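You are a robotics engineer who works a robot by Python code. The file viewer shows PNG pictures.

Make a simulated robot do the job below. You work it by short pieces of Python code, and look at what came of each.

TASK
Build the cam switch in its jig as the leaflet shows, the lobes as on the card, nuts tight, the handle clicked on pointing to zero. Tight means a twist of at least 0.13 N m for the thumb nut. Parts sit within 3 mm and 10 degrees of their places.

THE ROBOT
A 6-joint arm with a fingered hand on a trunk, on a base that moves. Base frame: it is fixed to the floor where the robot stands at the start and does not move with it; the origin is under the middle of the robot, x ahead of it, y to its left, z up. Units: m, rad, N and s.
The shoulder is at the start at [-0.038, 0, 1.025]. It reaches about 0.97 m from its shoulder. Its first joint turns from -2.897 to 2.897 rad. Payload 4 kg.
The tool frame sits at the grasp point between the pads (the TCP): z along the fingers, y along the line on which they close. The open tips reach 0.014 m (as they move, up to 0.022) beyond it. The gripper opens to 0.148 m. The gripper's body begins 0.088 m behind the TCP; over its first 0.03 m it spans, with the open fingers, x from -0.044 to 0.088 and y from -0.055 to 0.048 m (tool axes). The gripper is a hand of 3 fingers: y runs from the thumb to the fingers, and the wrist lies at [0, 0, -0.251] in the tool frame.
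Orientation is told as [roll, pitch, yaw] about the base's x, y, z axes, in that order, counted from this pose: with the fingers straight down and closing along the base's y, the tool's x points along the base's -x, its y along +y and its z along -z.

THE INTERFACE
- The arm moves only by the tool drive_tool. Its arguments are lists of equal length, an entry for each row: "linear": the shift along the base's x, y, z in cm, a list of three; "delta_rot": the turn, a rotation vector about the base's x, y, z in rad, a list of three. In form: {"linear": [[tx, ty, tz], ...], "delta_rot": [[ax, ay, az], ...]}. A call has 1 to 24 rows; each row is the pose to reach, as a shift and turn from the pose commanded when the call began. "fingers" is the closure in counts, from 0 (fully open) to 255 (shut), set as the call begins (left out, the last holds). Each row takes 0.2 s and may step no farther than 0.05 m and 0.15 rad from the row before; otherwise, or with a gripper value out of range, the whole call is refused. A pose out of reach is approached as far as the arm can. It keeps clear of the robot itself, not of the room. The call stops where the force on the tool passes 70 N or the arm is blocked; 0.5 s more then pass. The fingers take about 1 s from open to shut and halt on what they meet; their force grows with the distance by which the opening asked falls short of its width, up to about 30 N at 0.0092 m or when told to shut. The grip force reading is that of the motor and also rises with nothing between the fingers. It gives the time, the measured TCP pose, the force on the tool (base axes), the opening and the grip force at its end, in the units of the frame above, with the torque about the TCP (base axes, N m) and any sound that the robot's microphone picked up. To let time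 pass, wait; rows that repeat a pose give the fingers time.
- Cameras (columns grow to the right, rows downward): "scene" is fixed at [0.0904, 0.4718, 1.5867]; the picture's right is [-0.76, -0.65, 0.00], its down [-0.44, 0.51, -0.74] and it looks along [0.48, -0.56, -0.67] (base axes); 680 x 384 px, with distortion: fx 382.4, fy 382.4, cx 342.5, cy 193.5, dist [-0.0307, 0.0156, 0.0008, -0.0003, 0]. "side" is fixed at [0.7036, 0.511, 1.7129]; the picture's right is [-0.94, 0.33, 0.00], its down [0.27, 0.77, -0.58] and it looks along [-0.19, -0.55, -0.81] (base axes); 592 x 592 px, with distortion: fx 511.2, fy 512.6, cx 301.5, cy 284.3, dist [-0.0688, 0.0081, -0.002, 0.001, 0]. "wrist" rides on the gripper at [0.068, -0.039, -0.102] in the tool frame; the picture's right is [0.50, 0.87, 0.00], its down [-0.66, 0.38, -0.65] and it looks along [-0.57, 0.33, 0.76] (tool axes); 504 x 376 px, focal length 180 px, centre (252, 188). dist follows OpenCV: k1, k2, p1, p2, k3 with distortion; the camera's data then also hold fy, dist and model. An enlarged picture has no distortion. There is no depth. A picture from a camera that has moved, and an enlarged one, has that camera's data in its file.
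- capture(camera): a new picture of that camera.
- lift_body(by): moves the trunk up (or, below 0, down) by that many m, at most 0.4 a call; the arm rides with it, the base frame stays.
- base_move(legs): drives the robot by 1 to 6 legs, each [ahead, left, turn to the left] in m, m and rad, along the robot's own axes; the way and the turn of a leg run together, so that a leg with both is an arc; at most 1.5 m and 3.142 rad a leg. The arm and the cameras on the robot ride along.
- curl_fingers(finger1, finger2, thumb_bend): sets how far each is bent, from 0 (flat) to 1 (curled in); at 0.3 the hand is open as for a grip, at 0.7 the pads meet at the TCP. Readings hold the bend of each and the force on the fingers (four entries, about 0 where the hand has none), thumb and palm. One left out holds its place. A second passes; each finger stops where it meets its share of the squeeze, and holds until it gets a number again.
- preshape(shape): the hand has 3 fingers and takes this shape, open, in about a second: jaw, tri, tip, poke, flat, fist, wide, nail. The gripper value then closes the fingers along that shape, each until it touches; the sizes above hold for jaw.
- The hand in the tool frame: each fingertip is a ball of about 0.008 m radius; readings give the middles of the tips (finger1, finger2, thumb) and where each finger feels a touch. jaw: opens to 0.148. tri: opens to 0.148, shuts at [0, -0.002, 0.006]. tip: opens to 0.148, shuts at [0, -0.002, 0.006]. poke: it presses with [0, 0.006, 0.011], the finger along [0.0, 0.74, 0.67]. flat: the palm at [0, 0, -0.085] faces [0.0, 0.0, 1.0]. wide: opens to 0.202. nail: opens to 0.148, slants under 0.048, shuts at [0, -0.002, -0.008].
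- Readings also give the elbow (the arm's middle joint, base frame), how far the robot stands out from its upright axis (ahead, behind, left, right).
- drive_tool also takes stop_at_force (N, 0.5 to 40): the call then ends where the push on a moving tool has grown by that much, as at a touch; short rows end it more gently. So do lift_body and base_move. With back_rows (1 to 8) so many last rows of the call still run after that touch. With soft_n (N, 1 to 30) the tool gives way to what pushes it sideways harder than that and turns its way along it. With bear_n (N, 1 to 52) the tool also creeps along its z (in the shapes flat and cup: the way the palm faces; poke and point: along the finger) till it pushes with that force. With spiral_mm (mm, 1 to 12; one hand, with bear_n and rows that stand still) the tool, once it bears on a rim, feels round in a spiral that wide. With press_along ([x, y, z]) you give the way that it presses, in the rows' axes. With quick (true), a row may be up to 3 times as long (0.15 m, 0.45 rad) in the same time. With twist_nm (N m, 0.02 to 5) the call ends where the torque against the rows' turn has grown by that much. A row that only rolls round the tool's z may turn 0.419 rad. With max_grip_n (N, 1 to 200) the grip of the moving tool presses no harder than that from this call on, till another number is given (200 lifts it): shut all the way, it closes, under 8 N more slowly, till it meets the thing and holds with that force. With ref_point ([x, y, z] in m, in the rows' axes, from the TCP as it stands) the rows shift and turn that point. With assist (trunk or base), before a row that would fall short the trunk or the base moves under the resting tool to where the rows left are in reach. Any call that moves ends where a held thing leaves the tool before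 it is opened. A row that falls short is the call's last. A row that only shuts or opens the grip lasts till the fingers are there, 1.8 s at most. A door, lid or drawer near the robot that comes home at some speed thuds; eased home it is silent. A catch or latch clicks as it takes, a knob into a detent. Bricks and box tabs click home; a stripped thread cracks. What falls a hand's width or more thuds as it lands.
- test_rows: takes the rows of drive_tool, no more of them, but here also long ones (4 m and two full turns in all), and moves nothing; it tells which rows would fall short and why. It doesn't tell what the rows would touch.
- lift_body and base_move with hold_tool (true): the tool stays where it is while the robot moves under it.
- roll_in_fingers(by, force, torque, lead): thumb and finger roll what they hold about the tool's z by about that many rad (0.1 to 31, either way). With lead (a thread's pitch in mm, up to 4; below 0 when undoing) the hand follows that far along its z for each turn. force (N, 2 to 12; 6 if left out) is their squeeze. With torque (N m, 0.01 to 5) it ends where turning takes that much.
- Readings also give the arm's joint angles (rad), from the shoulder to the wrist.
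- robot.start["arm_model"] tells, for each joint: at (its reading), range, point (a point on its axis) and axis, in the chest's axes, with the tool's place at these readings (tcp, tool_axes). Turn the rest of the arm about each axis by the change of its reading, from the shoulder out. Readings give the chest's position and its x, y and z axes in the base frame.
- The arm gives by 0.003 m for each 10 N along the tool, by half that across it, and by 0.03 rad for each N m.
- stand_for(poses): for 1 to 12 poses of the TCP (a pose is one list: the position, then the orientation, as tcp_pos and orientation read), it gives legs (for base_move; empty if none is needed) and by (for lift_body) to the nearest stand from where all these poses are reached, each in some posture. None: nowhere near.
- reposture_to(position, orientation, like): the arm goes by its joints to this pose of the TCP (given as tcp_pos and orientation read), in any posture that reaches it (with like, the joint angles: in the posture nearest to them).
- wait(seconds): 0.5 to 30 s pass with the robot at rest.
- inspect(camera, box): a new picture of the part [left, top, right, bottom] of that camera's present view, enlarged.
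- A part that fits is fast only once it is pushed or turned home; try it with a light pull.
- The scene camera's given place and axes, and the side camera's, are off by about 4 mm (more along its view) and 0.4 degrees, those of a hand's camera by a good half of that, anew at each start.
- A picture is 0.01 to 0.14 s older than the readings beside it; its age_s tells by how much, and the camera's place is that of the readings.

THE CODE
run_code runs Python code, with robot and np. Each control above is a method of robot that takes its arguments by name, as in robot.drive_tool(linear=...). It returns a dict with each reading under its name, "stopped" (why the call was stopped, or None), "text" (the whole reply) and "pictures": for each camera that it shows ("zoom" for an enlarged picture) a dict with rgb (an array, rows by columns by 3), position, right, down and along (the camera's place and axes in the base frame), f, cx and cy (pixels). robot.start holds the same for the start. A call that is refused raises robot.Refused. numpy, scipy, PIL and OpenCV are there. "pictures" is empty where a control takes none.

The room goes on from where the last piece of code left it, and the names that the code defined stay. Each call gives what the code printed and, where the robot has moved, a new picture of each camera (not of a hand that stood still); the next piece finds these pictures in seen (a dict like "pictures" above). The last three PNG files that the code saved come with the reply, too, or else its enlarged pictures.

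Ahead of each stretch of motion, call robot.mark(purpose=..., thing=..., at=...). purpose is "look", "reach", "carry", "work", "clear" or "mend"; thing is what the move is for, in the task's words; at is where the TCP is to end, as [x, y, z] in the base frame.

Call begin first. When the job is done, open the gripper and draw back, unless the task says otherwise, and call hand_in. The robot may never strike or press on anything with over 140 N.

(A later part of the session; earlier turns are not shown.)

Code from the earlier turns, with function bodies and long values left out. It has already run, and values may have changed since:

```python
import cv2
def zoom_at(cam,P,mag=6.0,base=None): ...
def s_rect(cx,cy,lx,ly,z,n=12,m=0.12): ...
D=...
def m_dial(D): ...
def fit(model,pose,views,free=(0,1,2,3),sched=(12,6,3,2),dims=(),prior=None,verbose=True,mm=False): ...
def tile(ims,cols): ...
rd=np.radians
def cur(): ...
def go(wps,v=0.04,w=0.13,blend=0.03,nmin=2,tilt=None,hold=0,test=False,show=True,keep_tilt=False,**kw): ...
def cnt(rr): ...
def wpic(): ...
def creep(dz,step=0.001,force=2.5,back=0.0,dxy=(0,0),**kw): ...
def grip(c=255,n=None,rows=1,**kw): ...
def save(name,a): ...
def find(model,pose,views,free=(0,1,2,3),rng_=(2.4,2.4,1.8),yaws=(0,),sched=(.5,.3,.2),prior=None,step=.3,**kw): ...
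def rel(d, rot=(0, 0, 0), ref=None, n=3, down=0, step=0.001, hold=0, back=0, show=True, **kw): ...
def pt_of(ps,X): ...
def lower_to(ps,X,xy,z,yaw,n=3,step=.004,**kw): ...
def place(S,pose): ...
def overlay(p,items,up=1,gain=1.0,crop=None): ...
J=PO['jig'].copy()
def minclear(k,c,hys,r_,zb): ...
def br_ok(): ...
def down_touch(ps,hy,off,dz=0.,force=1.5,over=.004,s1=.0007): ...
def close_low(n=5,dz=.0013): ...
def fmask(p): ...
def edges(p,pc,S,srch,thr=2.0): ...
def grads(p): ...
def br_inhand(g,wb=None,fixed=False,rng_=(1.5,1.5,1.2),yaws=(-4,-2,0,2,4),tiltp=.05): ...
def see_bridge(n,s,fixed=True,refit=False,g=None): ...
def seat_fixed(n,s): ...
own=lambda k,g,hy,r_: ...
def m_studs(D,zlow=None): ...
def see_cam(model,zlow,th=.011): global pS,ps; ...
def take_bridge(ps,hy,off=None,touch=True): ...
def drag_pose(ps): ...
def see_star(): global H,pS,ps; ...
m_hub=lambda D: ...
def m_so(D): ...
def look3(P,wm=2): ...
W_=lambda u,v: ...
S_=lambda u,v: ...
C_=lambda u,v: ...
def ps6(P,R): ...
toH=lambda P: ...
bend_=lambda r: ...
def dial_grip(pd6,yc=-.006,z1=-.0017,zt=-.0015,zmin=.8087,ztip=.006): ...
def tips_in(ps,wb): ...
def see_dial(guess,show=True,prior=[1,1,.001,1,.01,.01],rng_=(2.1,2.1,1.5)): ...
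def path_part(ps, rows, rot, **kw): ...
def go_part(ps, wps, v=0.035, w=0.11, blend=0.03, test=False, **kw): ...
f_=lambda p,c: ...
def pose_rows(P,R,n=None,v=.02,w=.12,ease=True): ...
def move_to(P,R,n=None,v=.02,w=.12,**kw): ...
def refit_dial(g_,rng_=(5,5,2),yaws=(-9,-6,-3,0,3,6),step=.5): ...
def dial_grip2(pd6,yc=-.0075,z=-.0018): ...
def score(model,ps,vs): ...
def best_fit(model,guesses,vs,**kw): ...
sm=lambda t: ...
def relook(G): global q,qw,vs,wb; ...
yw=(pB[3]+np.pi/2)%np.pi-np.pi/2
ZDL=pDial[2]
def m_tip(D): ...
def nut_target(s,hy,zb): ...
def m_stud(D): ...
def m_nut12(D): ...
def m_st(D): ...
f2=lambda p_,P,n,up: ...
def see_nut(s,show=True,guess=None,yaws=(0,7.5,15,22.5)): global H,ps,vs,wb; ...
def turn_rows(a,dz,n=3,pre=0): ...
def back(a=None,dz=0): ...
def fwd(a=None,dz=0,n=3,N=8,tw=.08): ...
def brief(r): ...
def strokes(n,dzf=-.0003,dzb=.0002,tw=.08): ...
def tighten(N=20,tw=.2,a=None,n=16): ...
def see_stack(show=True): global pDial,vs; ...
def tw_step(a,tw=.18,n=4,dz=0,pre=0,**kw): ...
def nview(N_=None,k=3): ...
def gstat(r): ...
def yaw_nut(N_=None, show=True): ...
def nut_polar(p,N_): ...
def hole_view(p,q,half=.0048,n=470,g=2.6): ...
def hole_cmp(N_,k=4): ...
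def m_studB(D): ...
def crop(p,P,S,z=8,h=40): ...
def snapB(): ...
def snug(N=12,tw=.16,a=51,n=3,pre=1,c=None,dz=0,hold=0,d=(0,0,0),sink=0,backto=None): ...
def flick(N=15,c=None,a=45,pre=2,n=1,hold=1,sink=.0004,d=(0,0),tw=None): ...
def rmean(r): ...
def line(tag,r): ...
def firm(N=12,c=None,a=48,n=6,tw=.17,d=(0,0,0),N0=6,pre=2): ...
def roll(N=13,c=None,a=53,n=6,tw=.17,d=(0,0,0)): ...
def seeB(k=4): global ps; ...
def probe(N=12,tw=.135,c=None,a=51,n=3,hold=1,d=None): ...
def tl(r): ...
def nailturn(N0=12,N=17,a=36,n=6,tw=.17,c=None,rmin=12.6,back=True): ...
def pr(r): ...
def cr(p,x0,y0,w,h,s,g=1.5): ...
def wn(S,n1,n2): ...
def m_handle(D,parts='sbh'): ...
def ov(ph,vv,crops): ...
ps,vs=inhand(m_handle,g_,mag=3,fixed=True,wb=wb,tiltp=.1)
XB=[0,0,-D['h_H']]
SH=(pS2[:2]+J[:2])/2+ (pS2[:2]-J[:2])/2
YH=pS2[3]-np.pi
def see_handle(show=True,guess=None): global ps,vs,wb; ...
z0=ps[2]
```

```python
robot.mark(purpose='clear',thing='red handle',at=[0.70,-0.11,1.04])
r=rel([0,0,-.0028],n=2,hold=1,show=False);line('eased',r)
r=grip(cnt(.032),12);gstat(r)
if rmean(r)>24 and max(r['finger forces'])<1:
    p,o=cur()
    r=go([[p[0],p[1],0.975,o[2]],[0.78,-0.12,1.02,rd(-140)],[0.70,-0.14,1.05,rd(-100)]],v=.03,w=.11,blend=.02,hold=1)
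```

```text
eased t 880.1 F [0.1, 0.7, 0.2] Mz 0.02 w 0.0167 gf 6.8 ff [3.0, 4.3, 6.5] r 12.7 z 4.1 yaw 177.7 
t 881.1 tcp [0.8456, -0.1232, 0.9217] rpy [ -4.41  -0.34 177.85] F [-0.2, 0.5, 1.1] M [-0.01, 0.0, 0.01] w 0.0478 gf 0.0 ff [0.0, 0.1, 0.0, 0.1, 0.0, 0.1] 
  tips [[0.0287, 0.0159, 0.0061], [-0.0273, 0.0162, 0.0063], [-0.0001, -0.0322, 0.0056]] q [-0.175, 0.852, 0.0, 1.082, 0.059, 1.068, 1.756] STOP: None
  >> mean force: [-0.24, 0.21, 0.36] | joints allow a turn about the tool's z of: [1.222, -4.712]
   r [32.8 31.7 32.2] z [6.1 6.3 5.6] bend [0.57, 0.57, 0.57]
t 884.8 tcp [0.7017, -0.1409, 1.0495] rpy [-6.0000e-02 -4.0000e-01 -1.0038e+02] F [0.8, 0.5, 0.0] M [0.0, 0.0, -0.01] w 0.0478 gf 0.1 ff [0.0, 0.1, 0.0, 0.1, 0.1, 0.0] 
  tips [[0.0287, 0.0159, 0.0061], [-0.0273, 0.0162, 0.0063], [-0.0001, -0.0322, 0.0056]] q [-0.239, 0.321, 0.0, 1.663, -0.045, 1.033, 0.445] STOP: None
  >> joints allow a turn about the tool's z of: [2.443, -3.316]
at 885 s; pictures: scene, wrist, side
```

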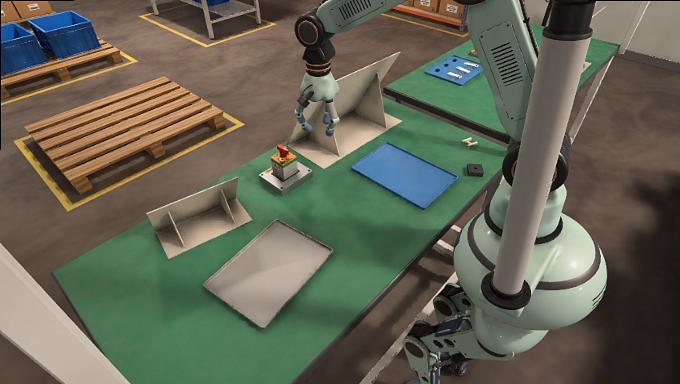

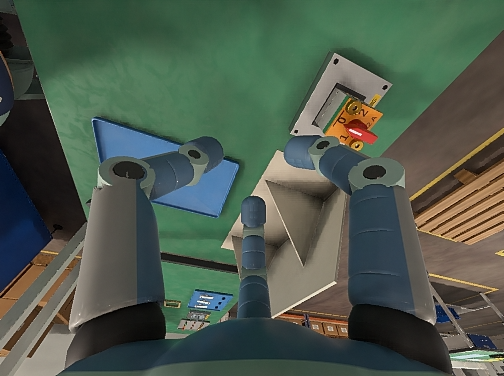

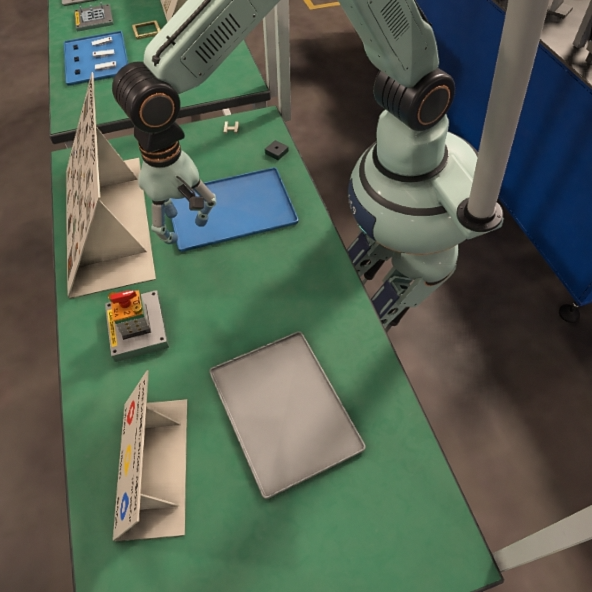

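```python
g_=np.r_[SH,z0,YH,0,0];vs=[zoom_at('side',[J[0],J[1],.875]),zoom_at('scene',[J[0],J[1],.875])];wb=wpic();vw=zoom_at('wrist',[J[0],J[1],.88],4,wb)
ps=find(m_handle,g_,vs,free=range(6),sched=(.6,.4,.25))
print('handle - jig axis mm',((ps[:2]-J[:2])*1e3).round(2),'hub over dial',((pt_of(ps,XB)[2]-ZDL)*1e3).round(2),'yaw - zero',np.degrees((ps[3]-(yw-np.pi)+np.pi)%(2*np.pi)-np.pi).round(2))
q=find(m_dial,np.r_[J[:2],ZDL,yw,0,0],vs,free=range(6),rng_=(3,3,2),step=.5,sched=(.8,.5,.3));print('dial - nominal mm',((q[:3]-np.r_[J[:2],ZDL])*1e3).round(2),np.degrees(q[3]-yw).round(2))
save('a.png',tile([np.clip(cv2.resize(vs[0]['rgb'][90:520,100:500],None,fx=1.7,fy=1.7)*1.2,0,255),np.clip(cv2.resize(vs[1]['rgb'][:,170:520],None,fx=1.9,fy=1.9)*1.2,0,255),np.clip(cv2.resize(vw['rgb'][:,70:440],None,fx=1.9,fy=1.9)*1.2,0,255)],3))
s=robot.capture(camera='side')['pictures']['side'];s0=robot.start['pictures']['side']
save('b.png',tile([cv2.resize(s0['rgb'],None,fx=1.55,fy=1.55),cv2.resize(s['rgb'],None,fx=1.55,fy=1.55)],2))
```

```text
pose [ 0.8465 -0.119   0.9238] yaw [-1.8153e+02 -1.2000e-01 -2.7000e-01] n 240 inl 0.91 med 0.6 {}
handle - jig axis mm [0.18 0.16] hub over dial 4.12 yaw - zero 0.03
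pose [ 0.8463 -0.1161  0.8894] yaw [-1.37 -1.77 -0.74] n 138 inl 0.72 med 1.25 {}
dial - nominal mm [0.04 3.04 0.46] 0.19
at 885 s; pictures: a.png, b.png
```

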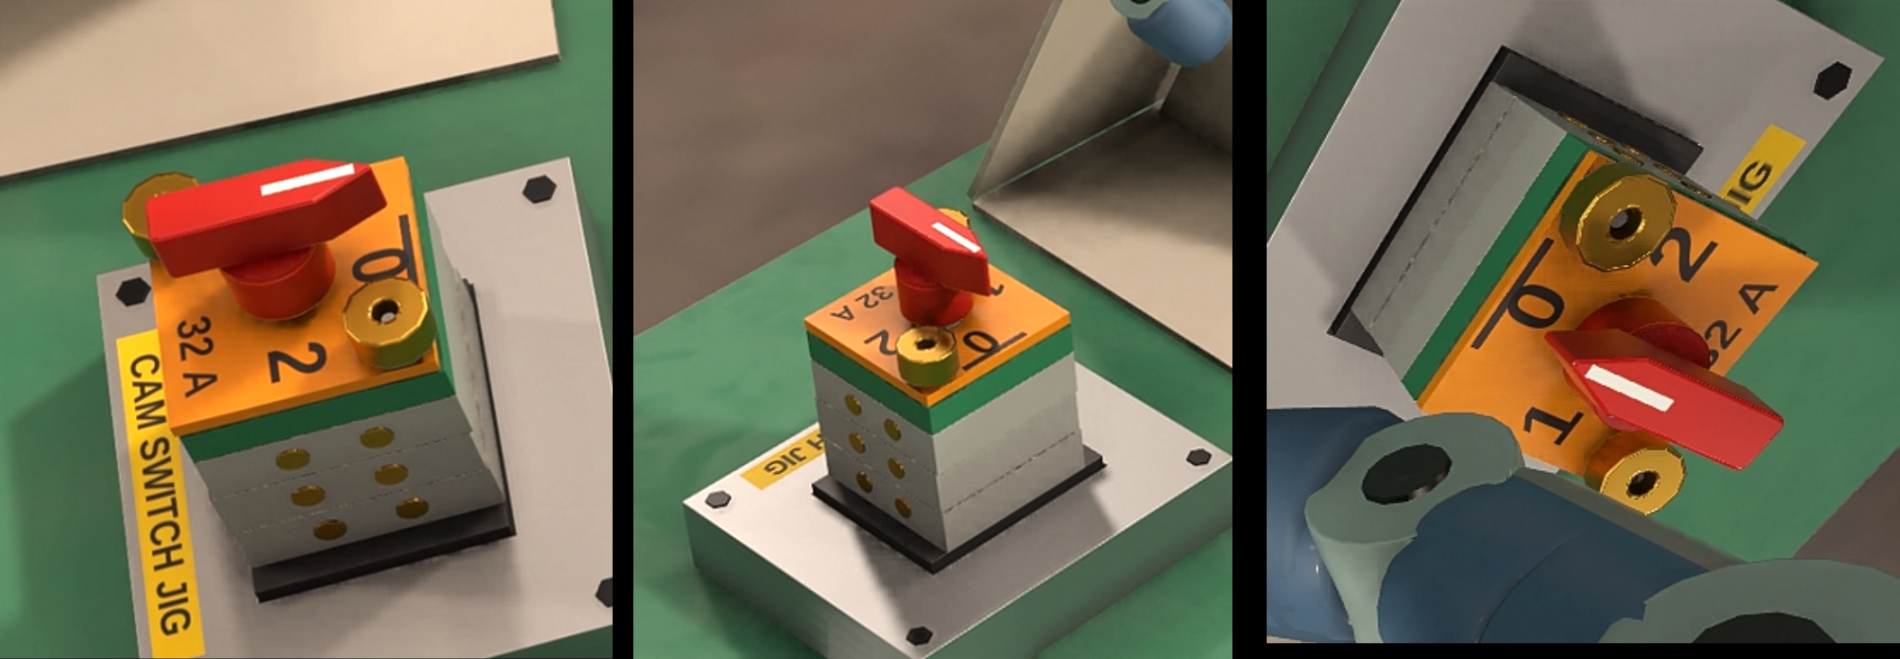

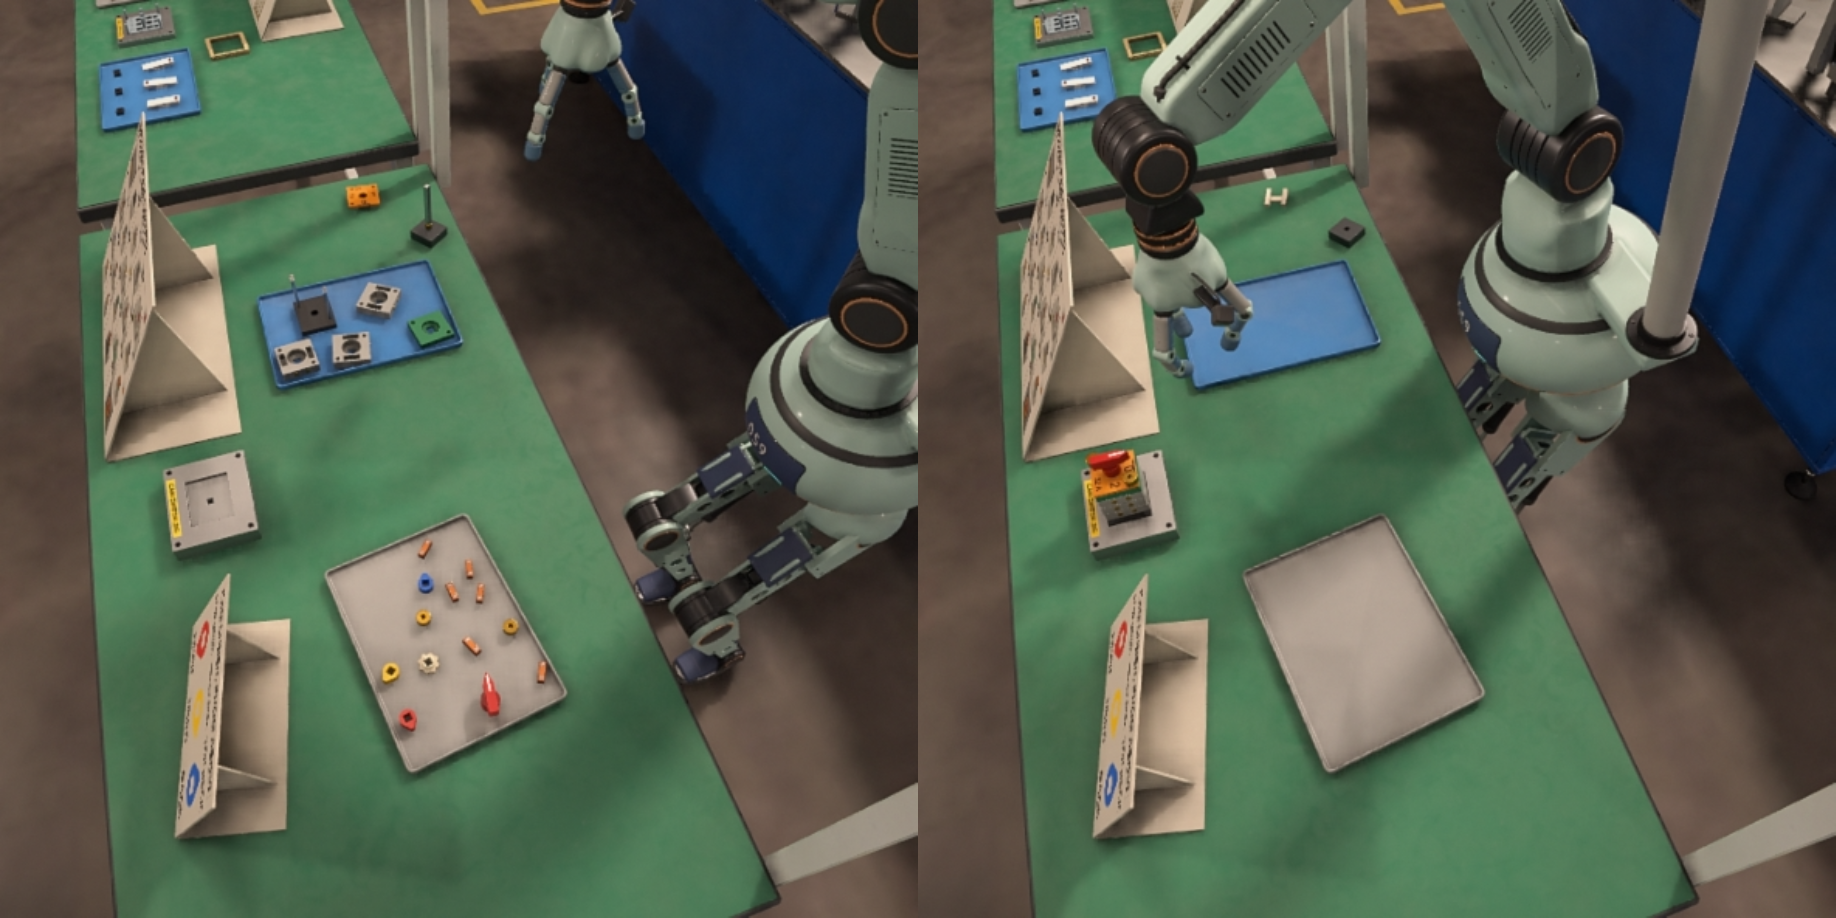

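```python
m_dsq=lambda D:s_rect(0,0,D['w'],D['w'],0,20)
g0=np.r_[J[:2],ZDL,yw,0,0];q2=fit(m_dsq,g0,vs,free=range(6),sched=(.8,.5,.3),mm=True)
print('dial - nominal mm',((q2[:3]-g0[:3])*1e3).round(2),np.degrees(q2[3]-yw).round(2),'scores nominal-start / 3mm fit',score(m_dsq,q2,vs),score(m_dsq,q,vs))
S=[place(m_dsq(D),g0),place(s_rect(0,0,D['bx'],D['by'],0,20),np.r_[J[:2],J[2]-D['pd']+D['bh']+.002,yw])[:0]]
save('a.png',tile([overlay(vs[0],S[:1],2.2,1.2)[250:1100,200:1100],overlay(vs[1],S[:1],2.6,1.2)[100:950,450:1350]],2))
```

```text
pose [ 0.8462 -0.1181  0.8893] yaw [-2.05 -0.04 -0.09] n 133 inl 0.77 med 0.66 {}
dial - nominal mm [-0.04  1.    0.37] -0.49 scores nominal-start / 3mm fit 97 90
at 885 s; pictures: a.png
```

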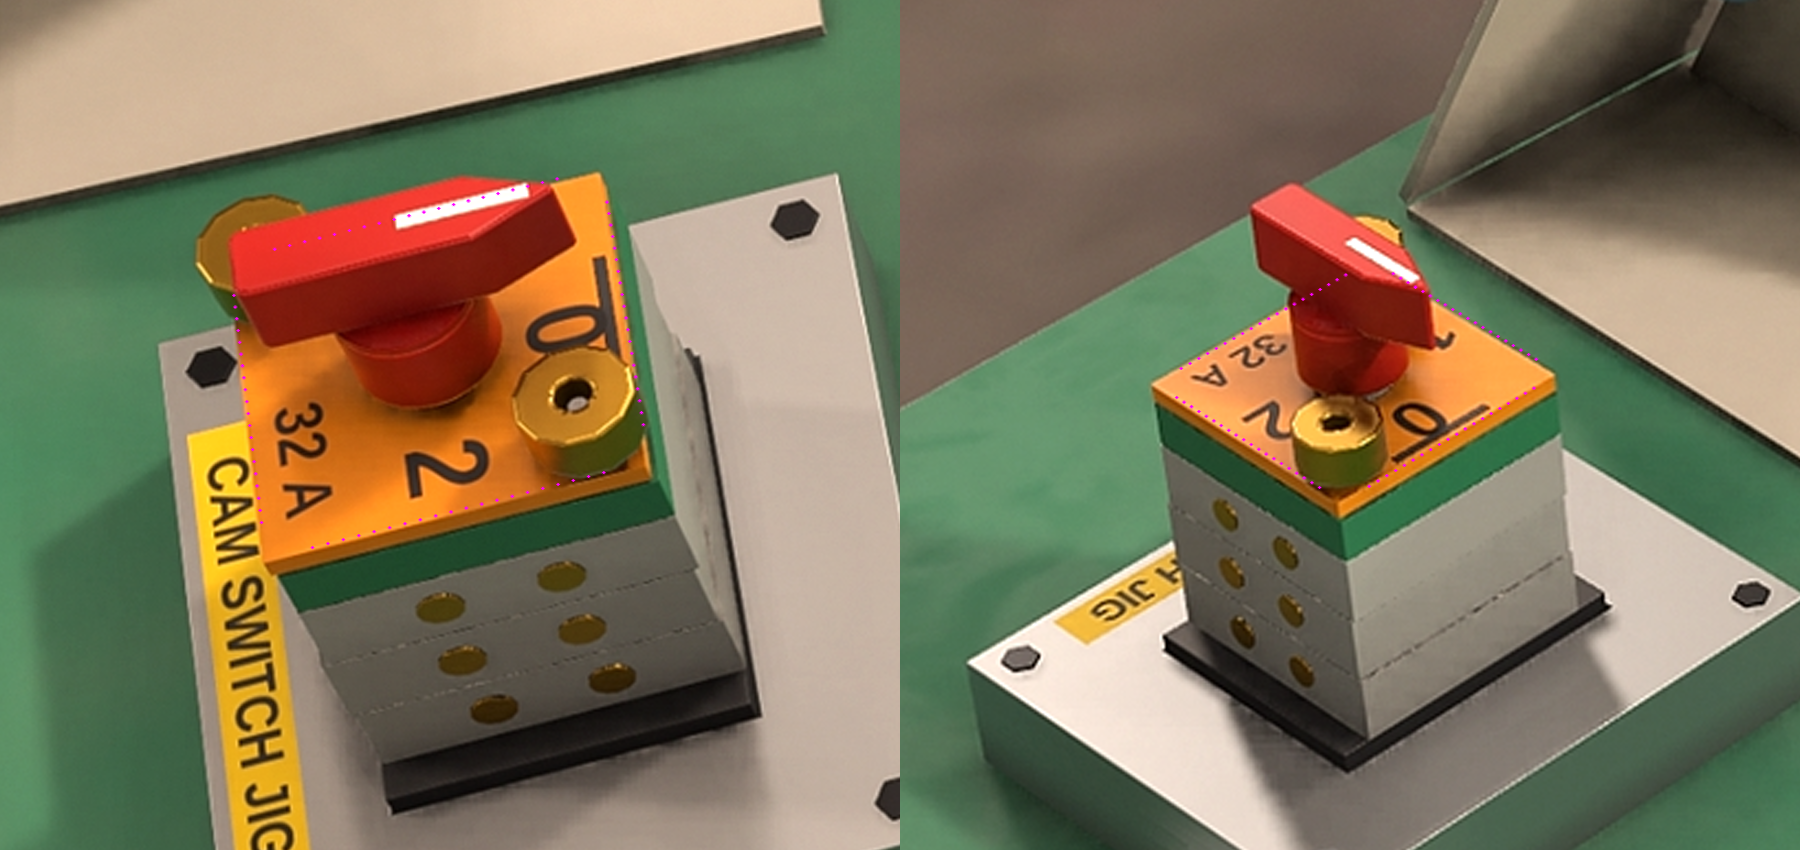

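Request:
hand_in()

```text
Handed in.
```

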